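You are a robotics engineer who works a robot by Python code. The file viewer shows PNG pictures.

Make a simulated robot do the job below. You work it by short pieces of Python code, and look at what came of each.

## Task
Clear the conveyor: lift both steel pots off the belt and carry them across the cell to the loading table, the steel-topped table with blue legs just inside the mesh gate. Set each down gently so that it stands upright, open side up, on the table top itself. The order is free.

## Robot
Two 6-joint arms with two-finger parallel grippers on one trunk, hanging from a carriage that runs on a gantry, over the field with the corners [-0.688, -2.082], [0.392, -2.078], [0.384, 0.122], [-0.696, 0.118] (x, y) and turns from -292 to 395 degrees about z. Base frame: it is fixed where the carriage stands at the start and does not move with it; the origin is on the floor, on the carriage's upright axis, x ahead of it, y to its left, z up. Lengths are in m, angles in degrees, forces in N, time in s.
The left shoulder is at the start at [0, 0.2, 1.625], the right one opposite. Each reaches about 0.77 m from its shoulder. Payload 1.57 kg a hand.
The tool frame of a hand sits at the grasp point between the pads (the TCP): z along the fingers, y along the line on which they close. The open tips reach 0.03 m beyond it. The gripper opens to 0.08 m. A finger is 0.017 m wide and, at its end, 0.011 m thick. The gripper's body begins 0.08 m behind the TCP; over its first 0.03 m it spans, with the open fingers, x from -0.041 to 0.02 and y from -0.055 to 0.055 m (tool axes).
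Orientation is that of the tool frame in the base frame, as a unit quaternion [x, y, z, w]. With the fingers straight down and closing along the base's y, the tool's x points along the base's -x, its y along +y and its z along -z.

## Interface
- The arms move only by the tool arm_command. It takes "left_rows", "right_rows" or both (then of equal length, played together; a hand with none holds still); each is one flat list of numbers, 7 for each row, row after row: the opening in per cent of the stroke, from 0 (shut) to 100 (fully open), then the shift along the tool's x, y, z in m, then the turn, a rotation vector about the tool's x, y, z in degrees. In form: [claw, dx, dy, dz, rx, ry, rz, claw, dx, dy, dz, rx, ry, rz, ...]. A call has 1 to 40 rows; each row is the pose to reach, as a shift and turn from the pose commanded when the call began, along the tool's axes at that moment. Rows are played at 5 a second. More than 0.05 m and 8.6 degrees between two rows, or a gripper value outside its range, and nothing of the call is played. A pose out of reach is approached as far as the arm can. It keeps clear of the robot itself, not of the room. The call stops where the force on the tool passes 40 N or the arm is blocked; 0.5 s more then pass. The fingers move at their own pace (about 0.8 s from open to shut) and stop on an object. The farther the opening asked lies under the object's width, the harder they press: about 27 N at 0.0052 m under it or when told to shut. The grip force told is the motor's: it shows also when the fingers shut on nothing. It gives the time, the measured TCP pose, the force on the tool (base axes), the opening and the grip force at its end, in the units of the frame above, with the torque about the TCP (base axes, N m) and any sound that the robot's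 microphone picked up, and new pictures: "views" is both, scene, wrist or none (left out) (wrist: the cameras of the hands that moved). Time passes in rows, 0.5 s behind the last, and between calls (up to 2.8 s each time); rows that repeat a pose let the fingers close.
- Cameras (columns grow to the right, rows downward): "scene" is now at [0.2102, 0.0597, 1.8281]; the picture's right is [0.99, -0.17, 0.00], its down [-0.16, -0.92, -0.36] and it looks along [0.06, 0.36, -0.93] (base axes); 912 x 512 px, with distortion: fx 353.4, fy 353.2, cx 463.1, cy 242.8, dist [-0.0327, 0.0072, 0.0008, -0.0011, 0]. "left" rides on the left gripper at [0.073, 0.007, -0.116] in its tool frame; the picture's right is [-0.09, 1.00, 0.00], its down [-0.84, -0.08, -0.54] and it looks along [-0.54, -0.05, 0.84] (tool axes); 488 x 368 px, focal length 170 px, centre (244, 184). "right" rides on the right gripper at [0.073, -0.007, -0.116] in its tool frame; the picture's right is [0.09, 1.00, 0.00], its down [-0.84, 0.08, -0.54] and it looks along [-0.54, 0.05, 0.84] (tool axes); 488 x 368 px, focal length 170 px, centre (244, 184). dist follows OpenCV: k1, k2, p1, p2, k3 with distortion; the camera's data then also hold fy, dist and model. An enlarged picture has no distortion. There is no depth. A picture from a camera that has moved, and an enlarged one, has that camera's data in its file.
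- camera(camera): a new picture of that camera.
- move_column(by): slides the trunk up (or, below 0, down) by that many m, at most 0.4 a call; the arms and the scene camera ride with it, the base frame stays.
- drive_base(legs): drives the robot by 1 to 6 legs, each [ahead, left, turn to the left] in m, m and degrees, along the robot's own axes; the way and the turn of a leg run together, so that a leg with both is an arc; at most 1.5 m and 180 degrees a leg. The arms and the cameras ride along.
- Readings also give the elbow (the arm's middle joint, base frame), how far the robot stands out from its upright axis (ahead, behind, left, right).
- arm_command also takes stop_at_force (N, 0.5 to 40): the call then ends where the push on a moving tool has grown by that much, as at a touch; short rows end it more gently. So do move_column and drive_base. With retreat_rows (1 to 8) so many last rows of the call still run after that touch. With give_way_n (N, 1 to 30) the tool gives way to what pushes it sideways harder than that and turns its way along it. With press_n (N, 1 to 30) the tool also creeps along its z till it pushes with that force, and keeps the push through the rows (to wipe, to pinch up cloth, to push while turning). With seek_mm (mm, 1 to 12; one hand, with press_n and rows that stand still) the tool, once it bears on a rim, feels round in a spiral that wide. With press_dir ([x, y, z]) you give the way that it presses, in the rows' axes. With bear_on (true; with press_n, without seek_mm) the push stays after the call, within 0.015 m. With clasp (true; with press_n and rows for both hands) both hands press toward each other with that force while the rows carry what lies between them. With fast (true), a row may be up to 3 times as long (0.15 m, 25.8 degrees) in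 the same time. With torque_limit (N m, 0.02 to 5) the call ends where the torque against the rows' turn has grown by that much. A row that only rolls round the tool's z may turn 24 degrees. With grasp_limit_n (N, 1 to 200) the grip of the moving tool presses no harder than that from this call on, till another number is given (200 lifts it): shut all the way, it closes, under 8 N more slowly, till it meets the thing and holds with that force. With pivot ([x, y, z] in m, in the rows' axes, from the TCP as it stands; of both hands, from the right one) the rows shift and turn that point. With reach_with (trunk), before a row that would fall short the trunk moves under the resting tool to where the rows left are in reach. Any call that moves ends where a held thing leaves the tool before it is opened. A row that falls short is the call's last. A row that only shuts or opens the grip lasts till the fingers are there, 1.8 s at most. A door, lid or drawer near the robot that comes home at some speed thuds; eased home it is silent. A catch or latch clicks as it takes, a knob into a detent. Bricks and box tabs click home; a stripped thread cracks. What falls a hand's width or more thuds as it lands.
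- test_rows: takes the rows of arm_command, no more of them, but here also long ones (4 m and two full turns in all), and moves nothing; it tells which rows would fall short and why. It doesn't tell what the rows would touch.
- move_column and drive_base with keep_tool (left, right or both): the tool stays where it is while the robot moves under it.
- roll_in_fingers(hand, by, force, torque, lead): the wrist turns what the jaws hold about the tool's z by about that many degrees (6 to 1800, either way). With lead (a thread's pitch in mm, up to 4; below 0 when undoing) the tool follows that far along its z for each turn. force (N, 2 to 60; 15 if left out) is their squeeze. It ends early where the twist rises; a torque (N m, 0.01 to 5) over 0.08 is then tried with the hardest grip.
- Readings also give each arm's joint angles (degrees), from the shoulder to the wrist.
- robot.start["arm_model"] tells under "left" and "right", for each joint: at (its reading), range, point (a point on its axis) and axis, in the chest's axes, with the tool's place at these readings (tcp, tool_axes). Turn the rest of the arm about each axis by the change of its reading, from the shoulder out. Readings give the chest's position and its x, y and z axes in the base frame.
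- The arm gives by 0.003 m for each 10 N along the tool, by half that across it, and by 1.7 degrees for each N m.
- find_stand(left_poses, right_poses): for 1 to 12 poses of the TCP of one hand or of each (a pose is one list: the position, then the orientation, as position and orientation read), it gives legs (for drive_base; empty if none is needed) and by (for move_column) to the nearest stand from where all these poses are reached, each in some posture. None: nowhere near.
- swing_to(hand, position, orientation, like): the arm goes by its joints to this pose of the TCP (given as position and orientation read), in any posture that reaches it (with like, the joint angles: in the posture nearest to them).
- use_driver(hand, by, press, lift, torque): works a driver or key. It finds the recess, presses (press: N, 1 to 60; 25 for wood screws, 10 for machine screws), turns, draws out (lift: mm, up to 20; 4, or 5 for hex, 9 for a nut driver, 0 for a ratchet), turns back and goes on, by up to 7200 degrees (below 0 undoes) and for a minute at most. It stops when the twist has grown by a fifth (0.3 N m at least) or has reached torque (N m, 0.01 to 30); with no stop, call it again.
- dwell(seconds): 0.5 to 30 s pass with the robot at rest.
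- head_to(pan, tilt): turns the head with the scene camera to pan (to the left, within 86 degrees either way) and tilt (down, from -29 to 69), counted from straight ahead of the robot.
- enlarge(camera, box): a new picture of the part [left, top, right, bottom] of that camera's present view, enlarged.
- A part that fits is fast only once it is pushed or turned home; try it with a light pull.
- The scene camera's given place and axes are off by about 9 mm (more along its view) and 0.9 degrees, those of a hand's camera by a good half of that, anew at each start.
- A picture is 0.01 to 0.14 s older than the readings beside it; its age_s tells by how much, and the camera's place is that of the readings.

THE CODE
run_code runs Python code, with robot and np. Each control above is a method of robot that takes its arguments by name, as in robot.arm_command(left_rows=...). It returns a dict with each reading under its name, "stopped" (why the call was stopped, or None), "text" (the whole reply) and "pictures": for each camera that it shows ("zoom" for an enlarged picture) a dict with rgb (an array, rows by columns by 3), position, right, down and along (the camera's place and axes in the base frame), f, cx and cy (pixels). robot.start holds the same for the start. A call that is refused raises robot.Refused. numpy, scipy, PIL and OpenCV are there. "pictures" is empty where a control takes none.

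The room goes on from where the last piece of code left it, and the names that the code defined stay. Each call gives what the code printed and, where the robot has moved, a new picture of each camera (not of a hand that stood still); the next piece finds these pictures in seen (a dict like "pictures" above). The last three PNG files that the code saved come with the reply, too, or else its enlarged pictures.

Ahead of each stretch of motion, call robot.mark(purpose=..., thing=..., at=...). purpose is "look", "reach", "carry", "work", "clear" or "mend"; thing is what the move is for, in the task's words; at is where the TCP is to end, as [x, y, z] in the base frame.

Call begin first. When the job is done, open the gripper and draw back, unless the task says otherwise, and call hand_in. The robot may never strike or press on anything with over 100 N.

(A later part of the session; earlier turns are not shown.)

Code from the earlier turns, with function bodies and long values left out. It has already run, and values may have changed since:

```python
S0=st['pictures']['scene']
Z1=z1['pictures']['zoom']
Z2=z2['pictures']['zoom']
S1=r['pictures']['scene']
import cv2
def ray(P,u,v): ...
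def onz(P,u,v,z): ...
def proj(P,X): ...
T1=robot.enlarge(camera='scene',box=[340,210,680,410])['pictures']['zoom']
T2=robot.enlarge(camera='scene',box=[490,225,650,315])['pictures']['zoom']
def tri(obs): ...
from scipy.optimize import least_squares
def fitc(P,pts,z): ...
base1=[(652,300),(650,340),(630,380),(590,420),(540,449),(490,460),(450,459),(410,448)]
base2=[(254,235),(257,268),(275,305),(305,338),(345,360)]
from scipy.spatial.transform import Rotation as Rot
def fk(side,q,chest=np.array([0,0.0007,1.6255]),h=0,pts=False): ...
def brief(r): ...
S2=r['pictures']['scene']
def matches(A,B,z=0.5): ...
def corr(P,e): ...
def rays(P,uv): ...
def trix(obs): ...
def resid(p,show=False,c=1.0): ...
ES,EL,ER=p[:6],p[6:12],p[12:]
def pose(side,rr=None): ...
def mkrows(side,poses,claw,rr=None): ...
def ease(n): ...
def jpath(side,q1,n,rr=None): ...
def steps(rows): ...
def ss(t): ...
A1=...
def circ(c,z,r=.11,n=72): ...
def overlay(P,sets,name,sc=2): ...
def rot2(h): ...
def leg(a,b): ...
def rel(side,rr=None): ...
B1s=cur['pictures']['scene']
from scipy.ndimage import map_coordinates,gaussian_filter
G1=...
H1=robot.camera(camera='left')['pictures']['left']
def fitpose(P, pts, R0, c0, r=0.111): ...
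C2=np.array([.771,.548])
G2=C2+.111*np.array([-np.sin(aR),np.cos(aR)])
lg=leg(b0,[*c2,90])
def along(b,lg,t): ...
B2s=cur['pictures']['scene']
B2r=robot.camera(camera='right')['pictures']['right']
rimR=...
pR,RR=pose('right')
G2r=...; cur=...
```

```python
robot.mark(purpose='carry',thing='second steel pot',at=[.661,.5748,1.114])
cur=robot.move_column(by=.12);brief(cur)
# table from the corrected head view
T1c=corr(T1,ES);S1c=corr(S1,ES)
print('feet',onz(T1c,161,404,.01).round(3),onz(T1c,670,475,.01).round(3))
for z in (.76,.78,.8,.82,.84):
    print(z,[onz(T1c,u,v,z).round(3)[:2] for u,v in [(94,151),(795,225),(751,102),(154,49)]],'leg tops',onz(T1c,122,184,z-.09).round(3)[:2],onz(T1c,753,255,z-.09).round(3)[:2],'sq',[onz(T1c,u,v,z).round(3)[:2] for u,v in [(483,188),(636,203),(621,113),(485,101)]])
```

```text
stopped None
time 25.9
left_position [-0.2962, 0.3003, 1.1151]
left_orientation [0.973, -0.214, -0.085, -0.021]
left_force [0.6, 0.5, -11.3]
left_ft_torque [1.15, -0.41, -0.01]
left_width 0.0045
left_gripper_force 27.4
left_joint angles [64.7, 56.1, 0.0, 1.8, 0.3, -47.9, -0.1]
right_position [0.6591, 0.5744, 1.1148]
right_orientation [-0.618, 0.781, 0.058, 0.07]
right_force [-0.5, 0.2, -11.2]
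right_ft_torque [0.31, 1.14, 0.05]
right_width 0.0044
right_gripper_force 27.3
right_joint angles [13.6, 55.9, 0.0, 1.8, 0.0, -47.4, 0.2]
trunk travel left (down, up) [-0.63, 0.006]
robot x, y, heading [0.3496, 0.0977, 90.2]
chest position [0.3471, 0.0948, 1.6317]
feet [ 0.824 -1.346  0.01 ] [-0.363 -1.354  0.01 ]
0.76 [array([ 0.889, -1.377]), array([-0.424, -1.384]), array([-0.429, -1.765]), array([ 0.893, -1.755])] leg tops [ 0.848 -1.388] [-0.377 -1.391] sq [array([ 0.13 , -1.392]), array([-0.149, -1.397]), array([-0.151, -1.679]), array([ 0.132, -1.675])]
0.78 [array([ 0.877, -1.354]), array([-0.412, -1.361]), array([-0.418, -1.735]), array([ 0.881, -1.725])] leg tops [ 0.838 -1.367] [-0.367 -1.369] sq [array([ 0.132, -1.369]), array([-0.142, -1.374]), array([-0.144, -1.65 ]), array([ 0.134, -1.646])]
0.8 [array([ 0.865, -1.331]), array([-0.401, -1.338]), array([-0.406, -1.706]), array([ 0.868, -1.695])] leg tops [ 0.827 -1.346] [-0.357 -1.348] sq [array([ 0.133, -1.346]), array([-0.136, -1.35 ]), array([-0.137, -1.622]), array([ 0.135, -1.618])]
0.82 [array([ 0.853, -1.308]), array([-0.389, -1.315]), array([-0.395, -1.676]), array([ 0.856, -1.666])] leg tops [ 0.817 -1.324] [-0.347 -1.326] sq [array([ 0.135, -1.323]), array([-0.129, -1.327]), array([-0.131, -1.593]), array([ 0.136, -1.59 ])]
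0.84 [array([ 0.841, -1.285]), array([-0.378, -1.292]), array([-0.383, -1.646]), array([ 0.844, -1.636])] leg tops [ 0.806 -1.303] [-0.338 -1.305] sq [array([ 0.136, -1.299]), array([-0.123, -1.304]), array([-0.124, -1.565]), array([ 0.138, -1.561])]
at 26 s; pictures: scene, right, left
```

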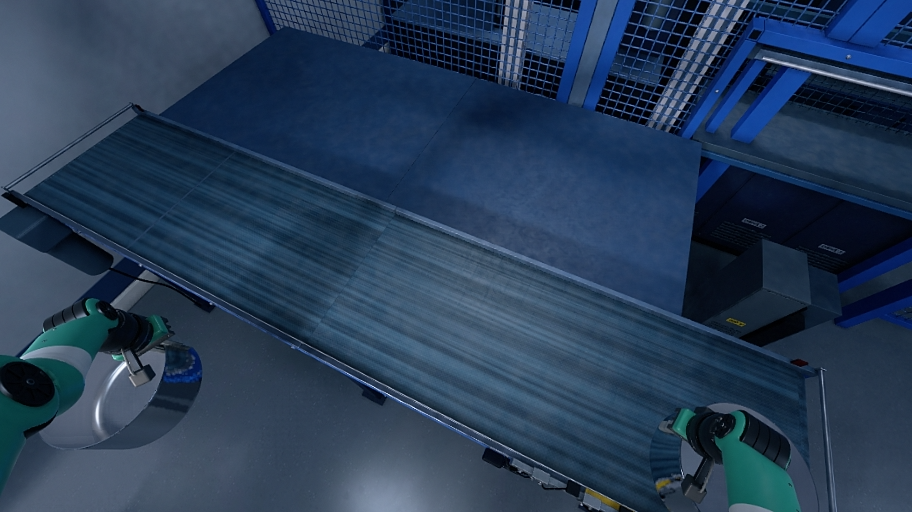

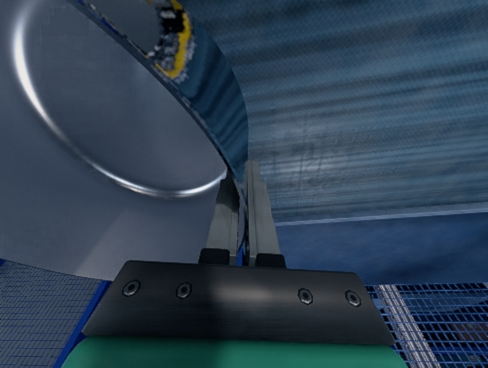

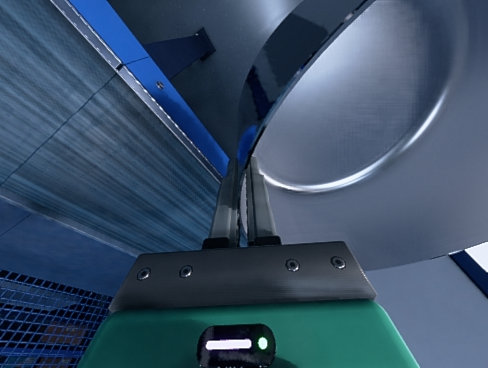

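```python
def edgefit(P,c0,r=.111,tilt0=(0,0),mask=None,w=7,show=None):
    g=gaussian_filter(P['rgb'].astype(float),(0.6,0.6,0));p=np.array([*c0,*tilt0],float);H,W=g.shape[:2]
    a=np.linspace(0,2*np.pi,360,endpoint=False)
    def model(p):
        return p[:3]+Rot.from_rotvec([p[3],p[4],0]).apply(np.stack([r*np.cos(a),r*np.sin(a),0*a],1))
    for it,ww in enumerate((w,4,2.5)):
        uv=proj(P,model(p));t=np.roll(uv,-1,0)-np.roll(uv,1,0);t/=np.linalg.norm(t,axis=1)[:,None];nn=np.stack([t[:,1],-t[:,0]],1)
        ok=(uv[:,0]>ww)&(uv[:,0]<W-1-ww)&(uv[:,1]>ww)&(uv[:,1]<H-1-ww)
        if mask: ok&=mask(uv)
        s=np.arange(-ww,ww+.01,.25);Q=uv[:,None]+s[None,:,None]*nn[:,None]
        I=np.stack([map_coordinates(g[...,k],[Q[...,1],Q[...,0]],order=1,mode='nearest') for k in range(3)],-1)
        gr=np.linalg.norm(np.gradient(I,axis=1),axis=2);E=uv+s[gr.argmax(1)][:,None]*nn
        f=lambda p:((proj(P,model(p))-E)*nn).sum(1)[ok]
        so=least_squares(f,p,loss='soft_l1',f_scale=.5,x_scale=[.001]*3+[.01]*2);p=so.x
    if show: overlay(P,[(model(p)[ok][::3],'red')],show)
    return p[:3].round(4),np.degrees(p[3:]).round(2),ok.sum(),np.median(np.abs(so.fun)).round(2)
mk=lambda uv:~((uv[:,0]>110)&(uv[:,0]<385)&(uv[:,1]>235))&~((uv[:,0]>205)&(uv[:,0]<280)&(uv[:,1]>150))
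def potguess(side,rr):
    p,R=pose(side,rr);return p+R[:,1]*(.111 if side=='left' else -.111)+[0,0,.041]
print('L on belt',edgefit(corr(G1['pictures']['left'],EL),potguess('left',G1),mask=mk))
print('L now',edgefit(corr(seen['left'],EL),potguess('left',cur),mask=mk,show='o1.png'))
print('R on belt',edgefit(corr(G2r['pictures']['right'],ER),potguess('right',G2r),mask=mk))
print('R now',edgefit(corr(seen['right'],ER),potguess('right',cur),mask=mk,show='o2.png'))
for s_,rr in (('left',G1),('left',cur),('right',G2r),('right',cur)):print(s_,pose(s_,rr)[1][2].round(4),pose(s_,rr)[1][:,1].round(3))
```

```text
L on belt (array([-0.1554,  0.7555,  1.0323]), array([-0.07,  0.47]), np.int64(75), np.float64(0.24))
L now (array([-0.3516,  0.2121,  1.1469]), array([-2.4 ,  0.05]), np.int64(87), np.float64(0.62))
R on belt (array([0.7656, 0.5456, 1.041 ]), array([-0.12, -0.07]), np.int64(67), np.float64(0.1))
R now (array([0.7638, 0.5461, 1.1623]), array([0.33, 1.01]), np.int64(67), np.float64(0.08))
left [-0.1747  0.0027 -0.9846] [-1.    -0.002  0.003]
left [-0.1744 -0.0045 -0.9847] [-0.42  -0.908 -0.004]
right [-0.1779 -0.0146 -0.9839] [-0.969  0.248 -0.015]
right [-0.181   0.0041 -0.9835] [-0.973  0.23   0.004]
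at 26 s; pictures: o1.png, o2.png
```

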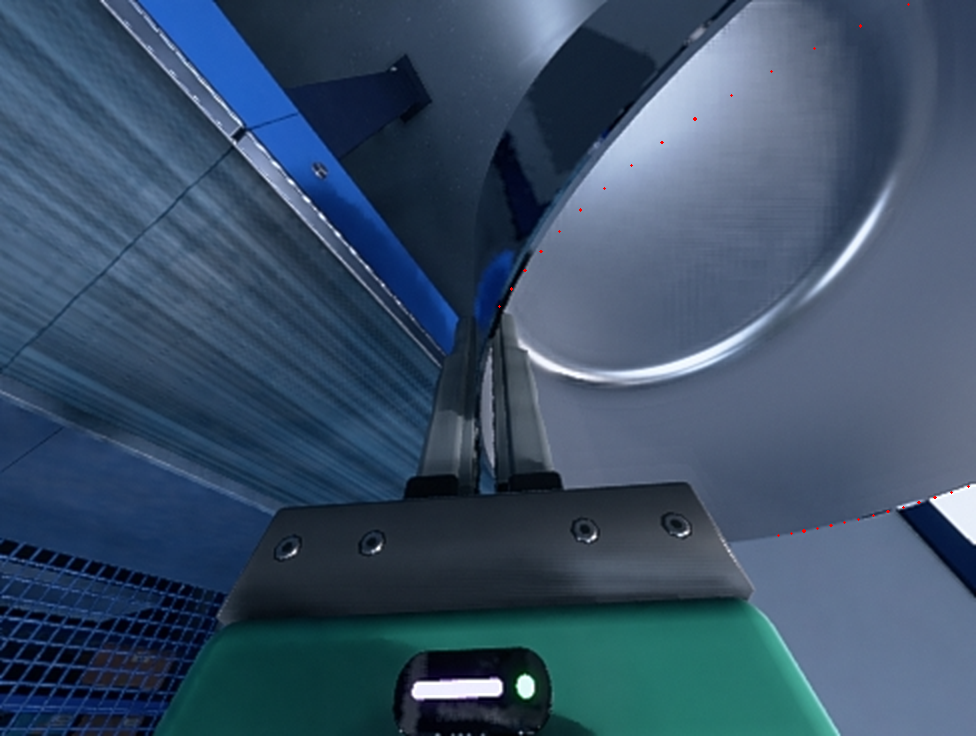

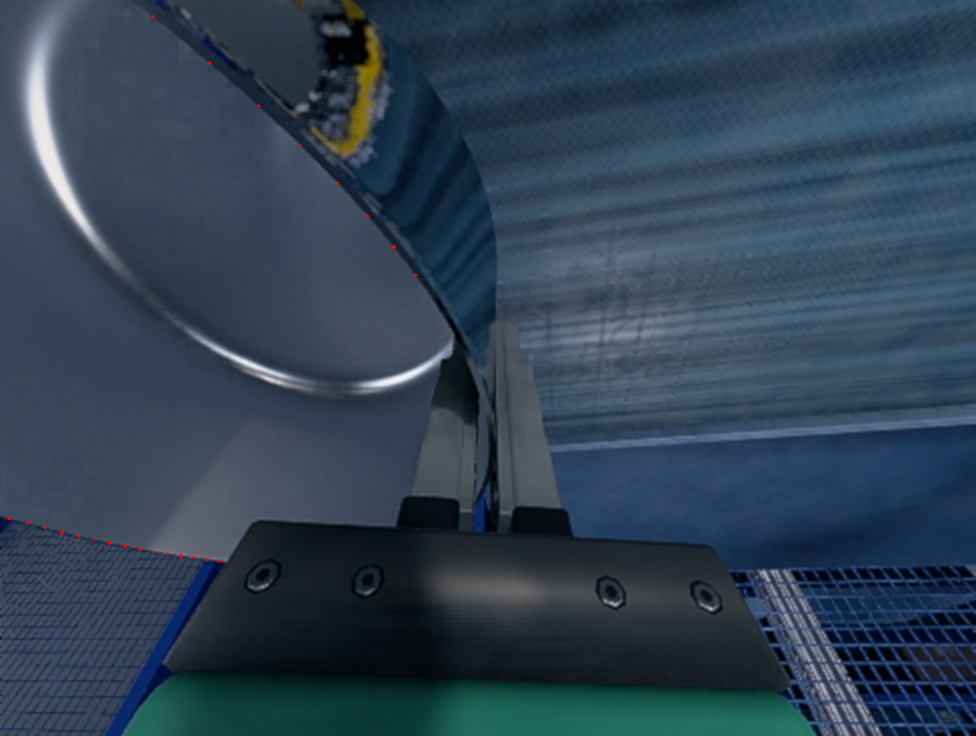

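```python
pg,Rg=pose('left',G1);pn,Rn=pose('left');loc=Rg.T@(np.array([-0.1554,0.7555,1.0323])-pg)
print('L now',edgefit(corr(seen['left'],EL),pn+Rn@loc-[0,0,.002],tilt0=(0.015,0.0),mask=mk,w=8,show='o1.png'))
print('L lifted',edgefit(corr(H1,EL),np.array([-0.1525,0.7526,1.149]),tilt0=(0,-0.01),mask=mk,w=8))
for th in (10,):
  for j4 in (5,10,15,20):
    for j6 in (-54,-52,-50):
      print(th,j4,j6,fk('left',[0,th-j4-j6,0,j4,0,j6,0],np.array([0,0,1.6317]))[0].round(3))
```

```text
L now (array([-0.3522,  0.209 ,  1.1436]), array([-2.57,  1.66]), np.int64(88), np.float64(0.51))
L lifted (array([-0.1527,  0.7639,  1.1322]), array([5.27, 5.42]), np.int64(95), np.float64(0.55))
10 5 -54 [0.513 0.2   1.15 ]
10 5 -52 [0.503 0.2   1.133]
10 5 -50 [0.493 0.2   1.117]
10 10 -54 [0.5   0.2   1.126]
10 10 -52 [0.49 0.2  1.11]
10 10 -50 [0.48  0.2   1.095]
10 15 -54 [0.486 0.2   1.104]
10 15 -52 [0.475 0.2   1.088]
10 15 -50 [0.464 0.2   1.073]
10 20 -54 [0.47  0.2   1.082]
10 20 -52 [0.459 0.2   1.068]
10 20 -50 [0.446 0.2   1.053]
at 26 s; pictures: o1.png
```

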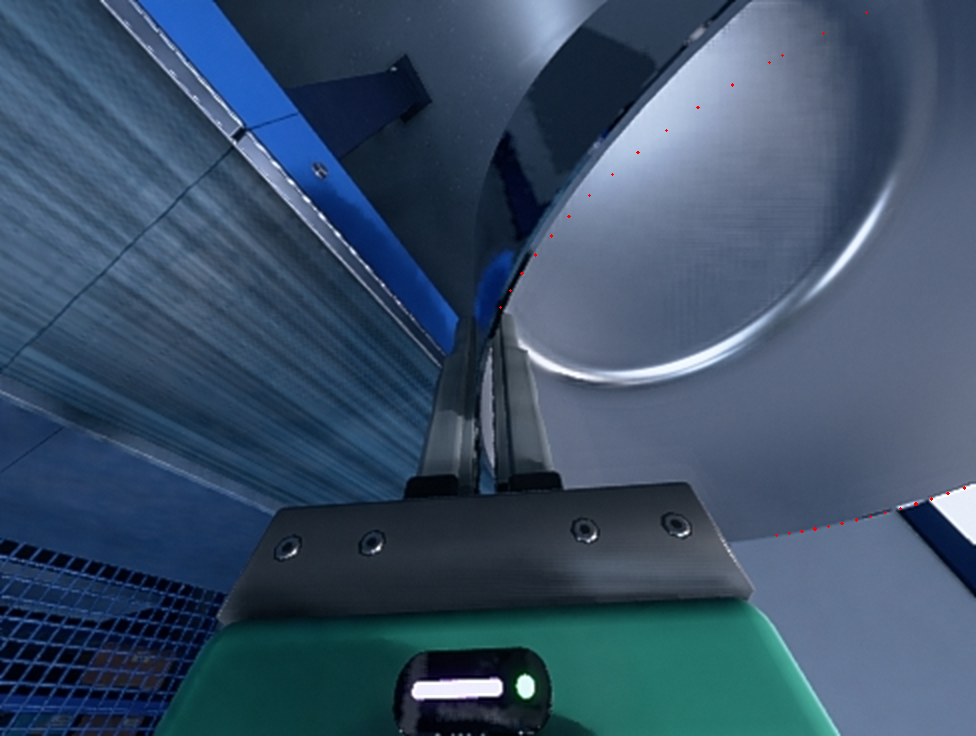

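```python
pts=np.array([(748,0),(690,53),(640,105),(590,165),(550,217),(515,277),(740,541),(800,532),(860,519),(920,502),(970,484)])/2-.5
c_,t_=fitpose(corr(seen['left'],EL),pts,None,pn+Rn@loc);print(c_,t_)
res=edgefit(corr(seen['left'],EL),c_,tilt0=np.radians(t_),mask=mk,w=3,show='o1.png');print(res)
locn=Rn.T@(res[0]-pn);nloc=Rn.T@Rot.from_rotvec([*res[1],0],degrees=True).apply([0,0,1]);ng=Rg@nloc
res2=edgefit(corr(G1['pictures']['left'],EL),pg+Rg@locn+[0,0,.002],tilt0=(-ng[1],ng[0]+.015),mask=mk,w=6,show='o2.png');print(res2)
```

```text
[-0.3388  0.197   1.1497] [0.98 0.8 ]
(array([-0.3371,  0.1959,  1.1529]), array([ 0.87, -0.69]), np.int64(69), np.float64(0.22))
(array([-0.1527,  0.7482,  1.0343]), array([0.14, 0.13]), np.int64(68), np.float64(0.17))
at 26 s; pictures: o1.png, o2.png
```

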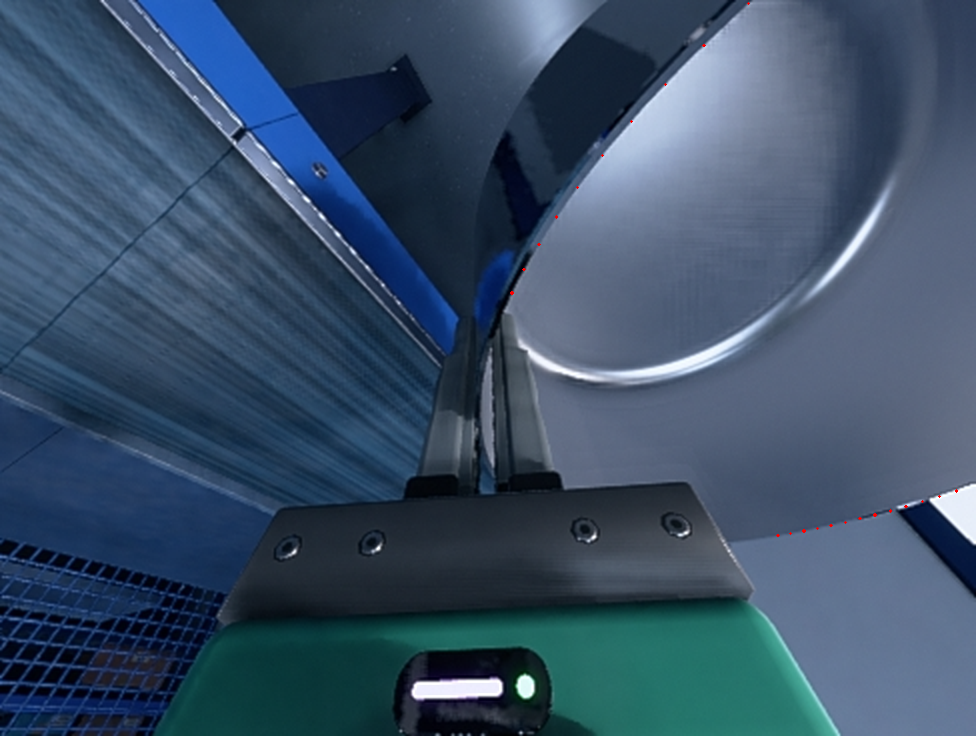

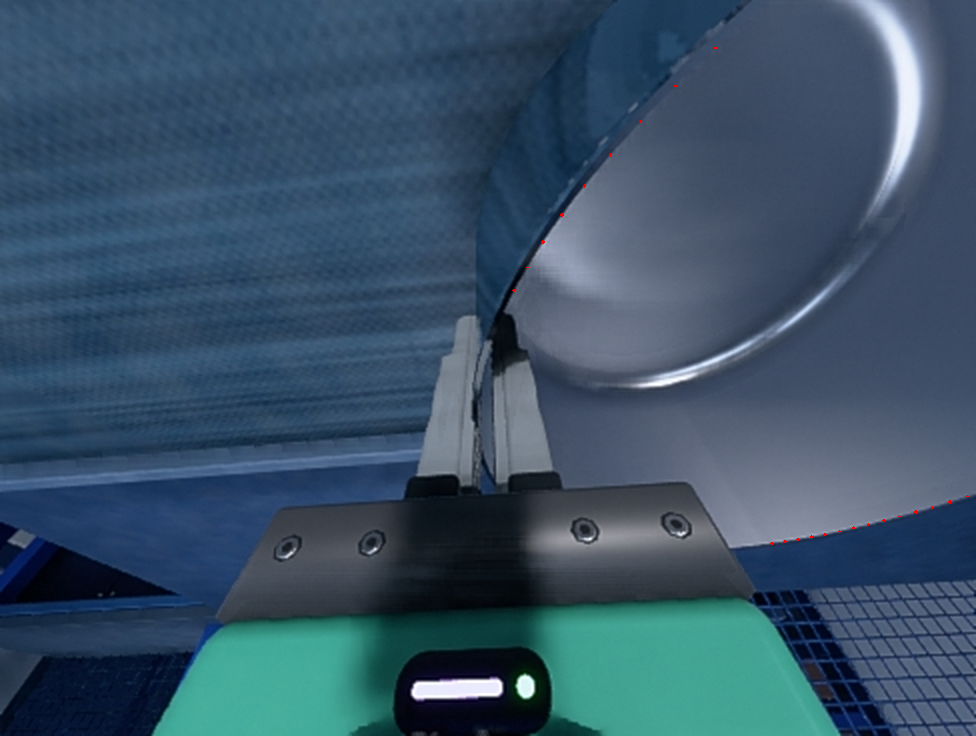

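```python
ch=np.array(cur['chest position']);ca=np.array(cur['chest axes']);print(ca)
def swing(side,ang,lev,n):
    S=ch+ca[1]*(.1996 if side=='left' else -.1996);p,R=pose(side);out=[]
    u=(p-S)*[1,1,0];u/=np.linalg.norm(u)
    for t in ease(n):
        Z=Rot.from_euler('z',ang*t,degrees=True).as_matrix();Lv=Rot.from_rotvec(np.array(lev)*t,degrees=True).as_matrix()
        out.append((S+Z@(p+u*.001*t-S),Z@Lv@R))
    return out
PL=swing('left',-64.7,[-.6,.66,0],22);PR=swing('right',13.6,[-.36,-.87,0],22)
rl=mkrows('left',PL,0);rr_=mkrows('right',PR,0);print(steps(rl),steps(rr_),PL[-1][0],PR[-1][0])
t=robot.test_rows(left_rows=rl,right_rows=rr_)['text'];print(t)
if t.strip()=='every row is in reach':
    robot.mark(purpose='carry',thing='both steel pots',at=PL[-1][0].tolist())
    cur=robot.arm_command(left_rows=rl,right_rows=rr_,views='both');brief(cur)
```

```text
[[-0.0076  1.     -0.0006]
 [-1.     -0.0076 -0.0003]
 [-0.0003  0.0006  1.    ]]
(np.float64(0.038), np.float64(4.4)) (np.float64(0.008), np.float64(0.9)) [0.14503672 0.58389478 1.1151    ] [0.54352451 0.58842498 1.1148    ]
every row is in reach
stopped None
time 31.8
left_position [0.1433, 0.5825, 1.1147]
left_orientation [0.708, -0.701, -0.062, -0.059]
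left_force [0.4, 0.3, -12.0]
left_ft_torque [0.13, -1.23, -0.02]
left_width 0.0045
left_gripper_force 27.3
left_joint angles [-0.2, 55.5, 0.0, 3.2, -0.4, -48.9, 0.6]
right_position [0.5417, 0.5876, 1.1138]
right_orientation [0.706, -0.703, -0.055, -0.064]
right_force [0.1, 1.1, -11.3]
right_ft_torque [0.04, 1.19, -0.01]
right_width 0.0044
right_gripper_force 26.4
right_joint angles [-0.5, 50.4, 0.0, 15.0, -1.1, -55.6, 1.3]
trunk travel left (down, up) [-0.63, 0.006]
robot x, y, heading [0.3496, 0.0977, 90.2]
chest position [0.3461, 0.0953, 1.6328]
at 32 s; pictures: scene, right, left
```

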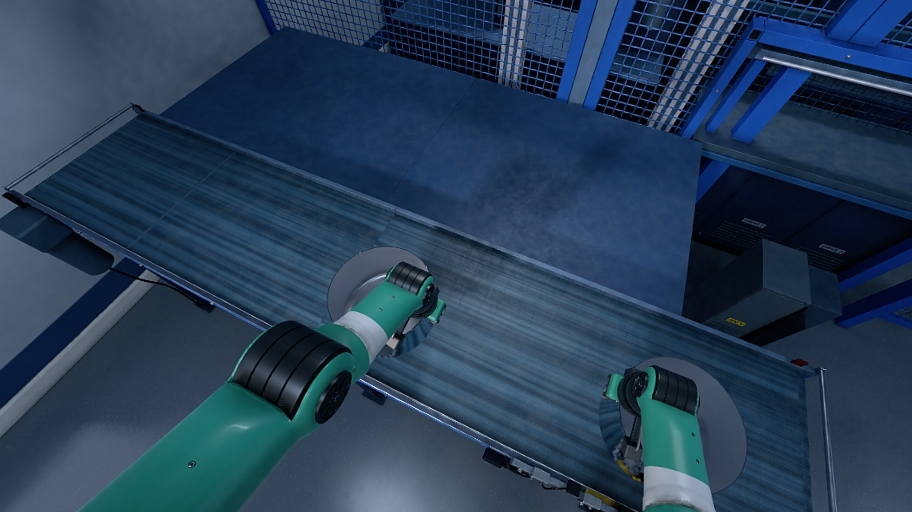

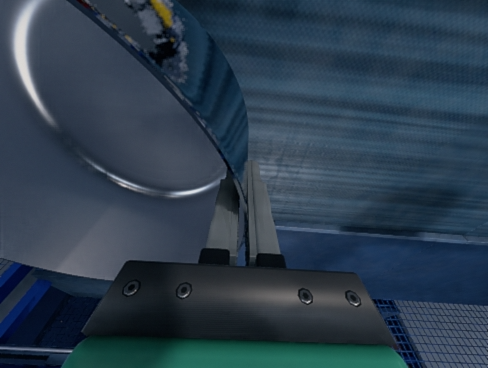

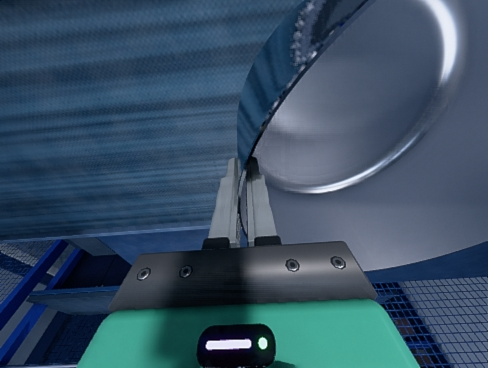

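```python
b0=cur['robot x, y, heading'];bE=[.305,-1.028,270];bM=[.30,-.465,180]
l1=leg(b0,bM);l2=leg(bM,bE);print(l1,l2)
rp=[rel('left')+[0,.11],rel('right')-[0,.11]]
for b_,l_ in ((b0,l1),(bM,l2)):
    for t in np.linspace(0,1,5):
        b=along(b_,l_,t);print(b.round(2),[(b[:2]+rot2(b[2])@x).round(2) for x in rp])
robot.mark(purpose='carry',thing='both steel pots',at=[*(np.array(bE[:2])+rot2(270)@rel('left')),1.114])
cur=robot.drive_base(legs=[l1,l2]);brief(cur);S5=cur['pictures']['scene']
```

```text
[-0.40195635280745595, 0.4813725689380437, 89.8] [0.4382521751757761, 0.44610615680975074, 90.0]
[ 0.35  0.1  90.2 ] [array([0.03, 0.58]), array([0.65, 0.59])]
[  0.25  -0.02 112.65] [array([-0.23,  0.3 ]), array([0.34, 0.54])]
[  0.21  -0.17 135.1 ] [array([-0.36, -0.05]), array([0.08, 0.39])]
[  0.23  -0.33 157.55] [array([-0.34, -0.43]), array([-0.11,  0.14])]
[  0.3   -0.46 180.  ] [array([-0.19, -0.78]), array([-0.19, -0.16])]
[  0.3   -0.46 180.  ] [array([-0.19, -0.78]), array([-0.19, -0.16])]
[  0.21  -0.59 202.5 ] [array([-0.11, -1.07]), array([-0.35, -0.5 ])]
[  0.19  -0.75 225.  ] [array([ 0.07, -1.31]), array([-0.37, -0.88])]
[  0.22  -0.9  247.5 ] [array([ 0.32, -1.47]), array([-0.25, -1.24])]
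[  0.3   -1.03 270.  ] [array([ 0.62, -1.51]), array([ 0.  , -1.52])]
stopped None
time 40.6
left_position [0.5094, -1.5184, 1.1136]
left_orientation [0.702, 0.706, -0.06, 0.065]
left_force [0.3, 0.4, -10.5]
left_ft_torque [-0.08, 1.2, -0.01]
left_width 0.0045
left_gripper_force 27.3
left_joint angles [-0.1, 55.8, 0.0, 1.7, -0.5, -47.3, 0.5]
right_position [0.1111, -1.5224, 1.114]
right_orientation [0.705, 0.704, -0.066, 0.055]
right_force [-0.6, 0.0, -10.9]
right_ft_torque [-0.04, -1.18, 0.05]
right_width 0.0044
right_gripper_force 27.0
right_joint angles [-0.5, 50.3, 0.0, 14.8, -1.2, -55.3, 1.4]
trunk travel left (down, up) [-0.632, 0.004]
robot x, y, heading [0.3071, -1.0256, -89.6]
chest position [0.3074, -1.0293, 1.6331]
at 41 s; pictures: scene, right, left
```

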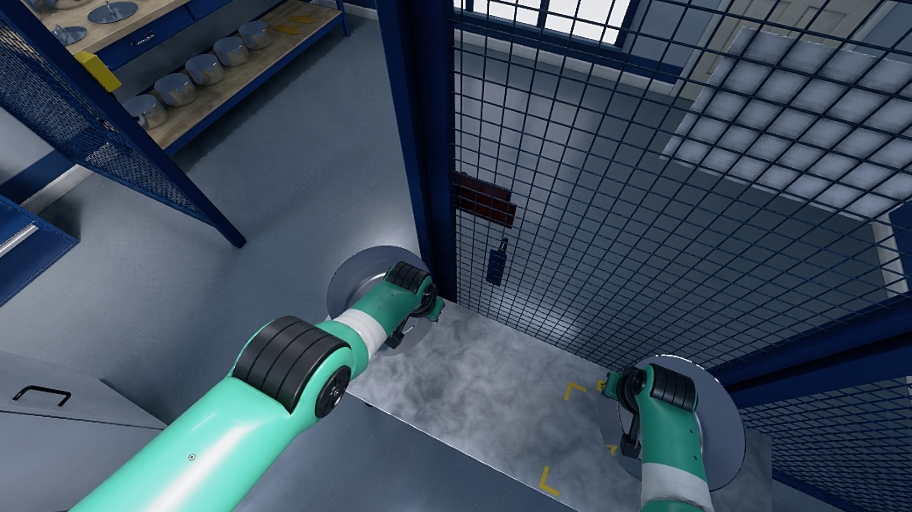

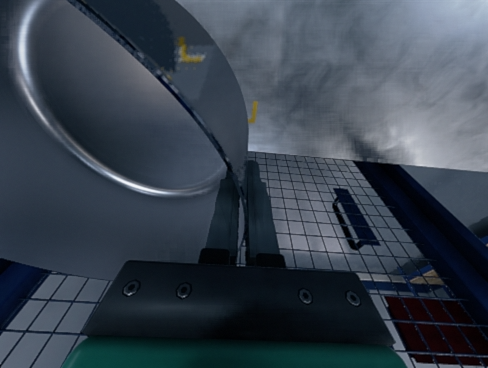

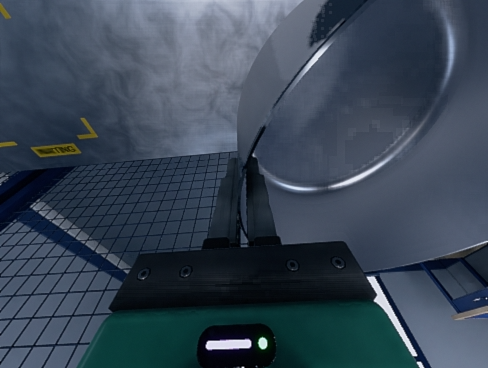

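```python
Zt=robot.enlarge(camera='scene',box=[480,360,640,510])['pictures']['zoom']
Lt=robot.enlarge(camera='left',box=[0,90,120,180])['pictures']['zoom']
print({k:v for k,v in Zt.items() if k!='rgb'})
T2c=corr(T2,ES);S5c=corr(S5,ES)
print(tri([(T2c,185,140),(S5c,568,383),(corr(seen['left'],EL),97,137)]))
print(tri([(T2c,179,333),(S5c,540,487)]))
```

```text
{'position': array([ 0.3405, -1.2981,  1.8484]), 'right': array([-0.9045, -0.4266, -0.0006]), 'down': array([-0.3619,  0.768 , -0.5285]), 'along': array([ 0.2259, -0.4778, -0.8489]), 'f': 1165.9, 'cx': 128.8, 'cy': -388.0, 'age_s': 0.019}
(array([ 0.1388, -1.5979,  0.813 ]), [0.0019, 0.0016, 0.001])
(array([ 0.1354, -1.3338,  0.8115]), [0.001, 0.001])
at 41 s; pictures: 052_zoom.png, 053_zoom.png
```

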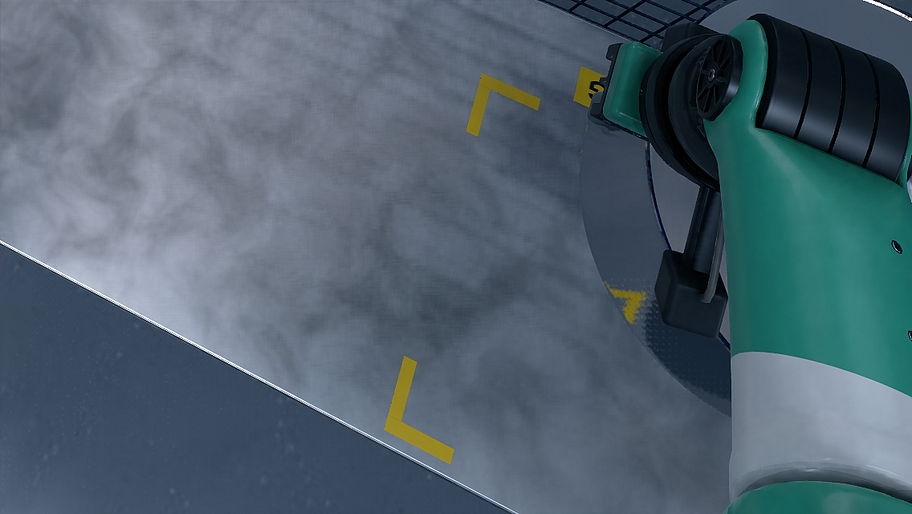

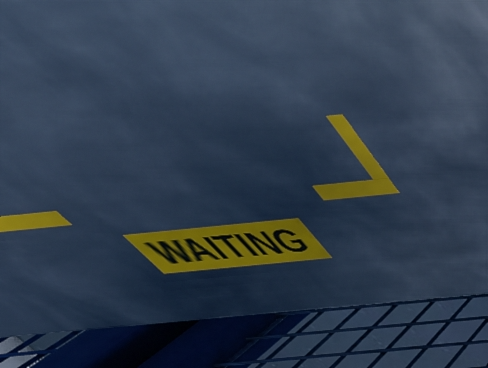

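```python
Ztc=corr(Zt,ES);Ltc=corr(Lt,EL)
print(tri([(T2c,185,140),(Ztc,481,73),(Ltc,400,193)]),tri([(T2c,179,333),(Ztc,385,429)]),tri([(Ztc,481,73),(Ltc,400,193)]))
zt=.812
print('front',[onz(Ztc,u,v,zt).round(3) for u,v in [(0,241),(517,513)]],'back',[onz(Ztc,u,v,zt).round(3) for u,v in [(540,0)]],[onz(Ltc,u,v,zt).round(3) for u,v in [(0,336),(487,295)]],onz(S5c,455,303,zt).round(3))
print([onz(T1c,u,v,zt).round(3)[:2] for u,v in [(94,151),(795,225),(751,102),(154,49)]])
pl,Rl=pose('left');pr,Rr=pose('right')
fl=edgefit(corr(seen['left'],EL),pl+Rl@locn,mask=mk,w=3,show='o1.png');print(fl,pl+Rl@locn)
locr=pose('right',G2r)[1].T@(np.array([0.7656,0.5456,1.041])-pose('right',G2r)[0])
fr=edgefit(corr(seen['right'],ER),pr+Rr@locr,mask=mk,w=4,show='o2.png');print(fr,pr+Rr@locr)
# belt height: where the pot's foot met the belt, and belt seam by stereo
print('seam',tri([(corr(S0,ES),298,258),(corr(B2s,ES),312,338)]))
for z in (.9,.91,.92,.93):print(z,fitc(corr(Z1,ES),base1,z)[0],fitc(corr(Z2,ES),base2,z)[0])
```

```text
(array([ 0.1379, -1.6023,  0.8096]), [0.0015, 0.0004, 0.0017]) (array([ 0.1361, -1.3337,  0.8113]), [0.0002, 0.0002]) (array([ 0.1375, -1.6025,  0.8074]), [0.0008, 0.0008])
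front [array([ 0.447, -1.324,  0.812]), array([ 0.036, -1.326,  0.812])] back [array([ 0.108, -1.682,  0.812])] [array([-0.209, -1.678,  0.812]), array([ 0.15 , -1.679,  0.812])] [ 0.527 -1.681  0.812]
[array([ 0.858, -1.317]), array([-0.394, -1.324]), array([-0.399, -1.688]), array([ 0.861, -1.678])]
(array([ 0.6221, -1.5187,  1.1396]), array([-4.91, -2.93]), np.int64(82), np.float64(0.41)) [ 0.62085554 -1.51090831  1.15261984]
(array([ 0.0043, -1.5165,  1.168 ]), array([ 1.99, -2.  ]), np.int64(65), np.float64(0.48)) [ 0.00256695 -1.52008693  1.16049717]
seam (array([-0.1813,  0.4617,  0.8644]), [0.0002, 0.0002])
0.9 [-0.1622  0.7688  0.1124] [0.781  0.5593 0.1104]
0.91 [-0.1581  0.7611  0.1111] [0.7749 0.5538 0.1092]
0.92 [-0.154   0.7534  0.1099] [0.7687 0.5484 0.108 ]
0.93 [-0.15    0.7457  0.1087] [0.7626 0.543  0.1069]
at 41 s; pictures: o1.png, o2.png
```

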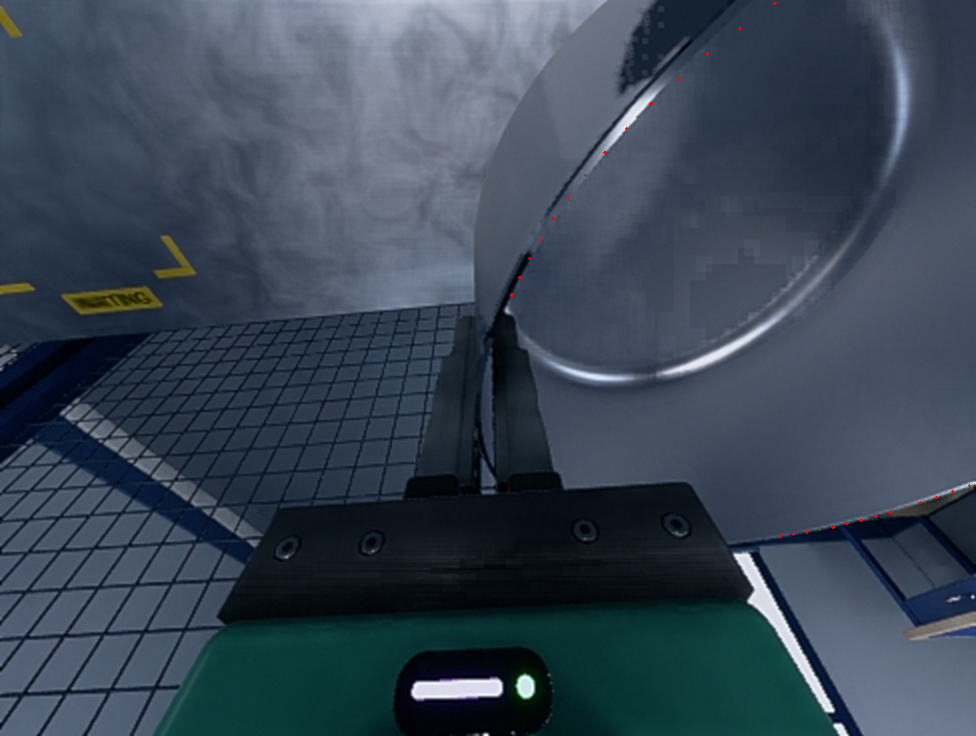

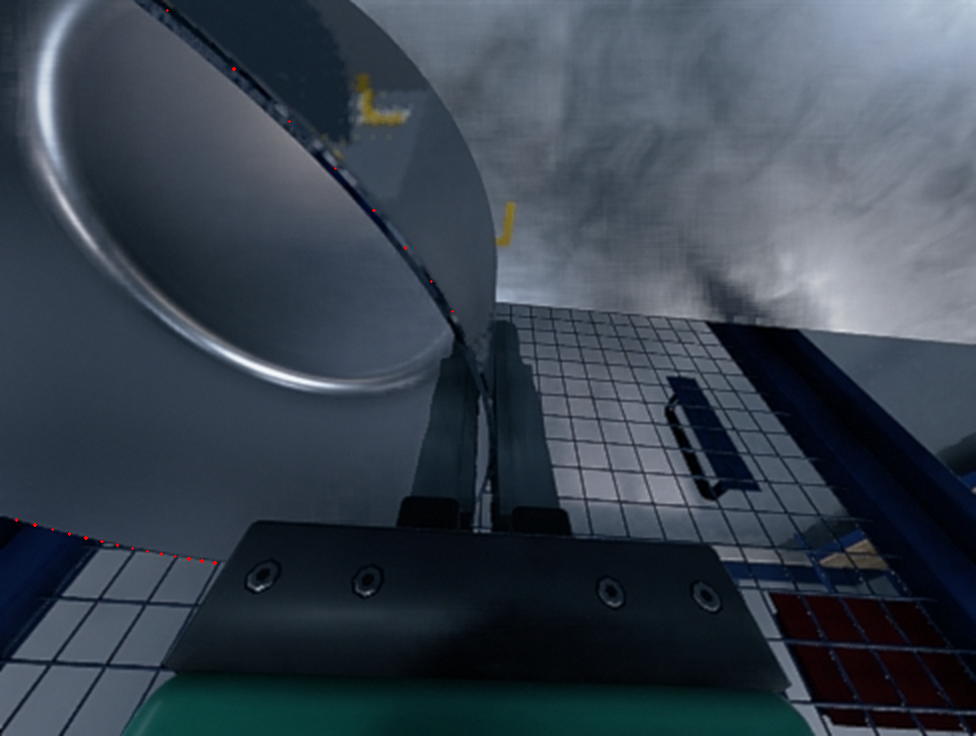

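```python
def sample(P,X):
    g=cv2.cvtColor(P['rgb'],cv2.COLOR_RGB2GRAY).astype(float);uv=proj(P,X.reshape(-1,3))
    I=map_coordinates(g,[uv[:,1],uv[:,0]],order=1,mode='nearest').reshape(X.shape[:2]);return gaussian_filter(I,1)-gaussian_filter(I,6)
gx,gy=np.meshgrid(np.arange(.1,.5,.003),np.arange(.5,.85,.003))
for A,B,nm in ((corr(S0,ES),corr(G2r['pictures']['scene'],ES),'scene-scene'),(corr(S2,ES),corr(B2s,ES),'s2-b2'),(corr(B1s,ES),corr(A1['left'],EL),'scene-left')):
    sc=[]
    zs=np.arange(.86,.95,.002)
    for z in zs:
        X=np.stack([gx,gy,gx*0+z],-1)
        if nm=='scene-left':X=X[:80,:70]
        a=sample(A,X);b=sample(B,X);sc.append(np.corrcoef(a.ravel(),b.ravel())[0,1])
    print(nm,zs[np.argmax(sc)].round(3),np.max(sc).round(2))
```

```text
scene-scene 0.918 0.95
s2-b2 0.914 0.9
scene-left 0.92 0.81
at 41 s; pictures: none, as the robot has not moved
```

```python
robot.mark(purpose='carry',thing='both steel pots',at=[.5094,-1.5184,.888])
cur=robot.move_column(by=-.211);brief(cur)
if cur['stopped'] is None:
    cur=robot.move_column(by=-.025,stop_at_force=5);print();print(cur['text'])
```

```text
stopped None
time 44.0
left_position [0.508, -1.5175, 0.9034]
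left_orientation [0.703, 0.706, -0.063, 0.066]
left_force [-0.4, -0.1, -11.1]
left_ft_torque [-0.07, 1.18, -0.01]
left_width 0.0045
left_gripper_force 27.5
left_joint angles [-0.2, 55.5, 0.0, 1.9, -0.3, -47.0, 0.4]
right_position [0.1122, -1.5218, 0.9035]
right_orientation [0.705, 0.703, -0.067, 0.056]
right_force [0.1, -0.5, -11.6]
right_ft_torque [-0.05, -1.24, -0.01]
right_width 0.0044
right_gripper_force 26.7
right_joint angles [-0.7, 49.9, 0.0, 15.4, -1.2, -55.3, 1.7]
trunk travel left (down, up) [-0.421, 0.215]
robot x, y, heading [0.3071, -1.0256, -89.6]
chest position [0.3075, -1.0284, 1.4253]

time: 45.8
left_position: [0.5073, -1.5165, 0.8933]
left_orientation: [0.702, 0.706, -0.056, 0.07]
left_force: [0.5, -0.2, -11.7]
left_ft_torque: [-0.16, 1.19, 0.01]
left_width: 0.0045
left_gripper_force: 27.0
left_joint angles: [-0.7, 55.5, 0.0, 1.6, -1.6, -46.9, 1.8]
left_elbow: [0.5032, -1.299, 1.2719]
right_position: [0.113, -1.5199, 0.8936]
right_orientation: [0.706, 0.703, -0.066, 0.055]
right_force: [-0.3, 0.3, -11.2]
right_ft_torque: [-0.03, -1.21, 0.02]
right_width: 0.0044
right_gripper_force: 26.5
right_joint angles: [-0.8, 49.5, 0.0, 15.9, -1.2, -55.5, 1.8]
right_elbow: [0.1116, -1.2851, 1.243]
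trunk travel left (down, up): [-0.412, 0.224]
robot x, y, heading: [0.3071, -1.0256, -89.6]
stands out: [0.516, 0.094, 0.263, 0.264]
chest position: [0.3074, -1.03, 1.4151]
chest axes: [[0.0037, -1.0, -0.0011], [1.0, 0.0037, 0.0], [0.0, -0.0011, 1.0]]
head pan, tilt: [25.0, 58.0]
stopped: the force on the tool changed by as much as was asked; the commanded pose is now the measured one
at 46 s; pictures: scene, right, left
```

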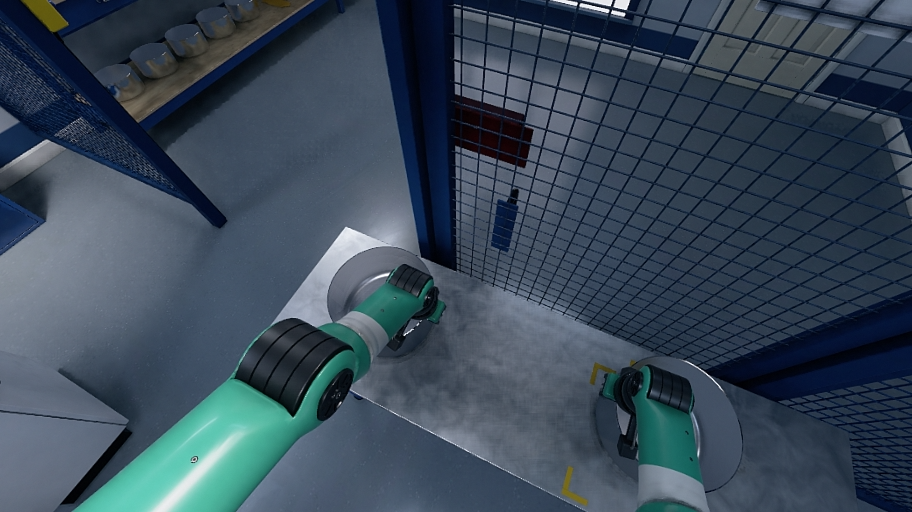

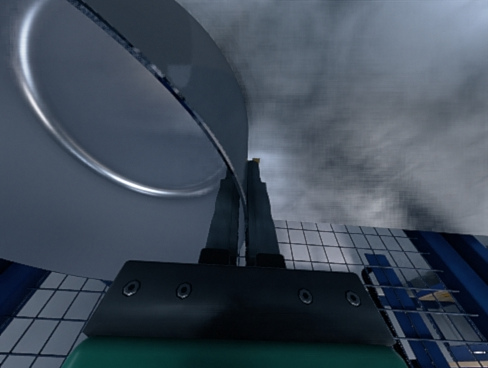

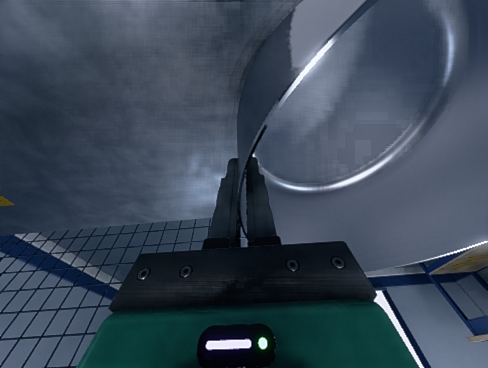

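```python
cur=robot.move_column(by=-.005);brief(cur)
```

```text
stopped None
time 46.5
left_position [0.5069, -1.5184, 0.8915]
left_orientation [0.702, 0.707, -0.052, 0.069]
left_force [1.7, 1.0, -3.0]
left_ft_torque [0.02, 0.96, 0.03]
left_width 0.0044
left_gripper_force 27.3
left_joint angles [-1.0, 55.9, 0.0, 1.9, -2.2, -47.9, 2.5]
right_position [0.1122, -1.5222, 0.8913]
right_orientation [0.706, 0.703, -0.069, 0.055]
right_force [-1.2, 0.8, -2.0]
right_ft_torque [-0.16, -1.02, -0.03]
right_width 0.0044
right_gripper_force 26.9
right_joint angles [-0.9, 49.9, 0.0, 15.8, -1.7, -55.6, 2.1]
trunk travel left (down, up) [-0.407, 0.229]
robot x, y, heading [0.3071, -1.0256, -89.6]
chest position [0.3085, -1.0294, 1.4094]
at 47 s; pictures: scene, right
```

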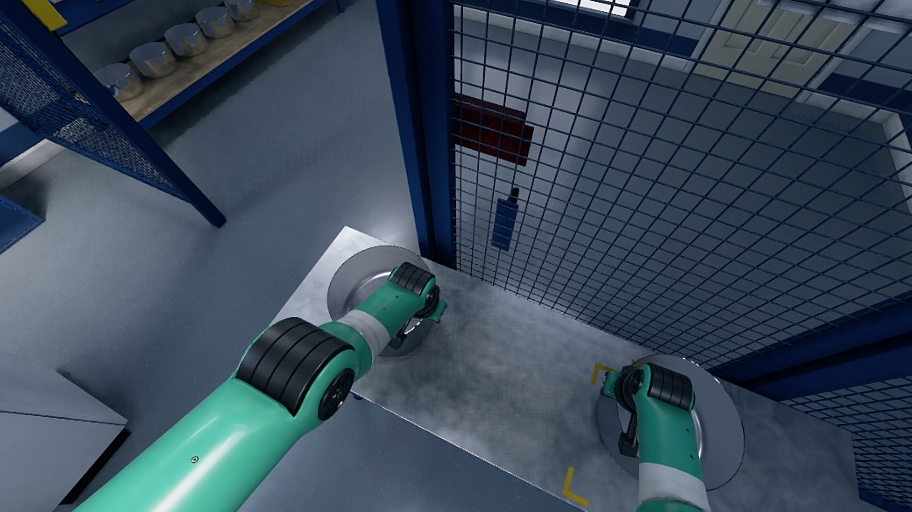

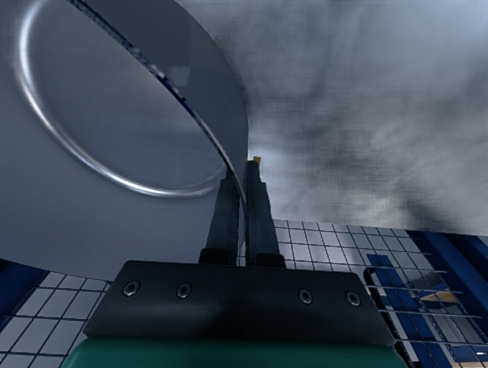

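```python
robot.mark(purpose='clear',thing='both steel pots',at=[.5069,-1.5184,1.09])
op=[]
for c in (10,30,65,100): op+=[c,0,0,0,0,0,0]
cur=robot.arm_command(left_rows=op,right_rows=op,views='none');print(cur['text'])
if cur['stopped'] is None and min(cur['left_width'],cur['right_width'])>.06 and max(np.linalg.norm(cur['left_force']),np.linalg.norm(cur['right_force']))<4:
    cur=robot.move_column(by=.2);print();print(cur['text'])
```

```text
time: 48.8
left_position: [0.5063, -1.5195, 0.8928]
left_orientation: [0.702, 0.707, -0.053, 0.069]
left_force: [-0.2, 0.3, 0.7]
left_mean force: [-0.16, 0.15, -1.13]
left_ft_torque: [0.02, -0.06, 0.0]
left_width: 0.0799
left_gripper_force: 0.2
left_joint angles: [-1.0, 56.1, 0.0, 1.5, -2.0, -47.6, 2.3]
left_elbow: [0.5031, -1.2964, 1.2677]
right_position: [0.113, -1.5247, 0.8901]
right_orientation: [0.705, 0.703, -0.07, 0.056]
right_force: [0.2, -0.3, 0.0]
right_mean force: [0.11, 0.01, -1.53]
right_ft_torque: [0.02, 0.0, -0.01]
right_width: 0.0802
right_gripper_force: 0.1
right_joint angles: [-0.9, 50.4, 0.0, 14.6, -1.8, -54.8, 2.2]
right_elbow: [0.1112, -1.2843, 1.2415]
left joints allow a turn about the tool's z of: [170.0, -170.0]
right joints allow a turn about the tool's z of: [170.0, -170.0]
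trunk travel left (down, up): [-0.409, 0.227]
robot x, y, heading: [0.3071, -1.0256, -89.6]
stands out: [0.519, 0.094, 0.264, 0.264]
chest position: [0.3077, -1.0287, 1.4096]
chest axes: [[0.0037, -1.0, 0.0], [1.0, 0.0037, 0.0], [0.0, 0.0, 1.0]]
head pan, tilt: [25.0, 58.0]

time: 51.7
left_position: [0.5075, -1.5193, 1.0916]
left_orientation: [0.702, 0.707, -0.053, 0.069]
left_force: [1.2, -0.1, -0.1]
left_ft_torque: [-0.05, 0.0, 0.0]
left_width: 0.0799
left_gripper_force: 0.0
left_joint angles: [-0.9, 56.1, 0.0, 1.3, -2.0, -47.4, 2.3]
left_elbow: [0.5064, -1.3001, 1.4666]
right_position: [0.1111, -1.5237, 1.0914]
right_orientation: [0.705, 0.703, -0.07, 0.056]
right_force: [-1.0, 0.8, -0.6]
right_ft_torque: [-0.04, 0.02, -0.05]
right_width: 0.0802
right_gripper_force: 0.1
right_joint angles: [-0.9, 49.9, 0.0, 15.7, -1.7, -55.4, 2.1]
right_elbow: [0.1112, -1.2839, 1.4403]
trunk travel left (down, up): [-0.609, 0.027]
robot x, y, heading: [0.3071, -1.0256, -89.6]
stands out: [0.52, 0.094, 0.264, 0.264]
chest position: [0.3081, -1.0314, 1.6089]
chest axes: [[0.0037, -1.0, 0.0], [1.0, 0.0037, 0.0], [0.0, 0.0, 1.0]]
head pan, tilt: [25.0, 58.0]
at 52 s; pictures: scene, right, left
```

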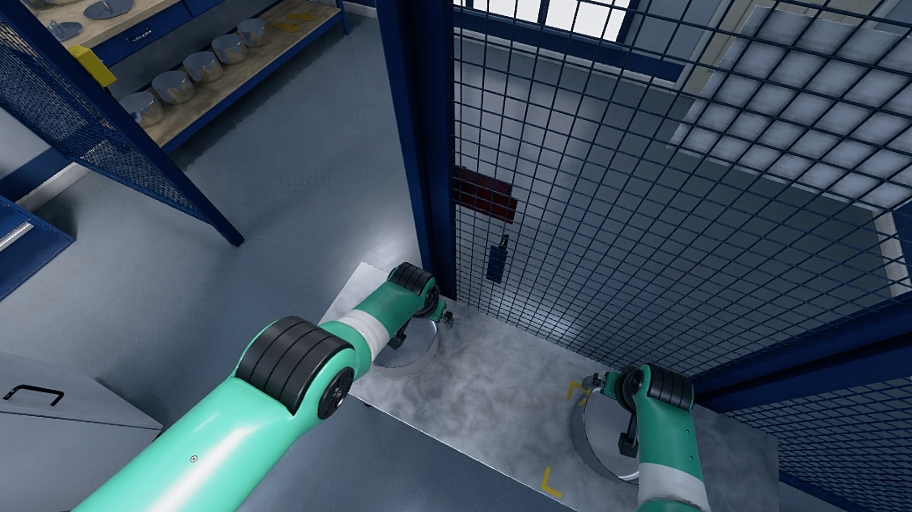

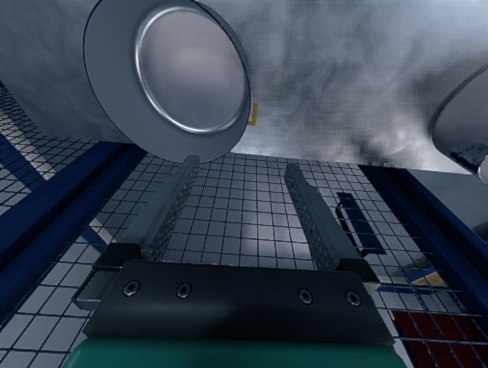

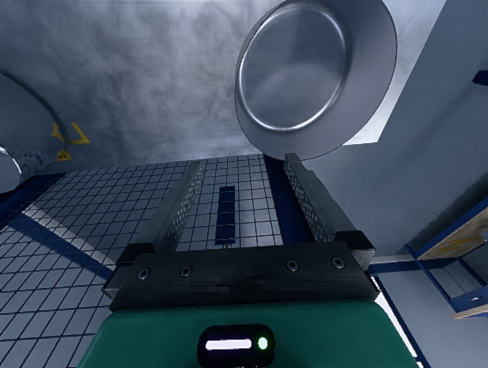

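```python
print('L',edgefit(corr(seen['left'],EL),[.619,-1.513,.932],w=4,mask=lambda uv:uv[:,1]<150,show='o1.png'))
print('R',edgefit(corr(seen['right'],ER),[.003,-1.521,.937],w=4,mask=lambda uv:uv[:,1]<150,show='o2.png'))
print(onz(corr(seen['left'],EL),378,142,.812).round(3),onz(corr(seen['right'],ER),300,159,.812).round(3))
```

```text
L (array([ 0.6132, -1.5089,  0.9337]), array([0.99, 0.51]), np.int64(225), np.float64(0.2))
R (array([ 0.0015, -1.5219,  0.9387]), array([ 1.24, -1.37]), np.int64(216), np.float64(0.26))
[ 0.858 -1.673  0.812] [ 0.263 -1.679  0.812]
at 52 s; pictures: o1.png, o2.png
```

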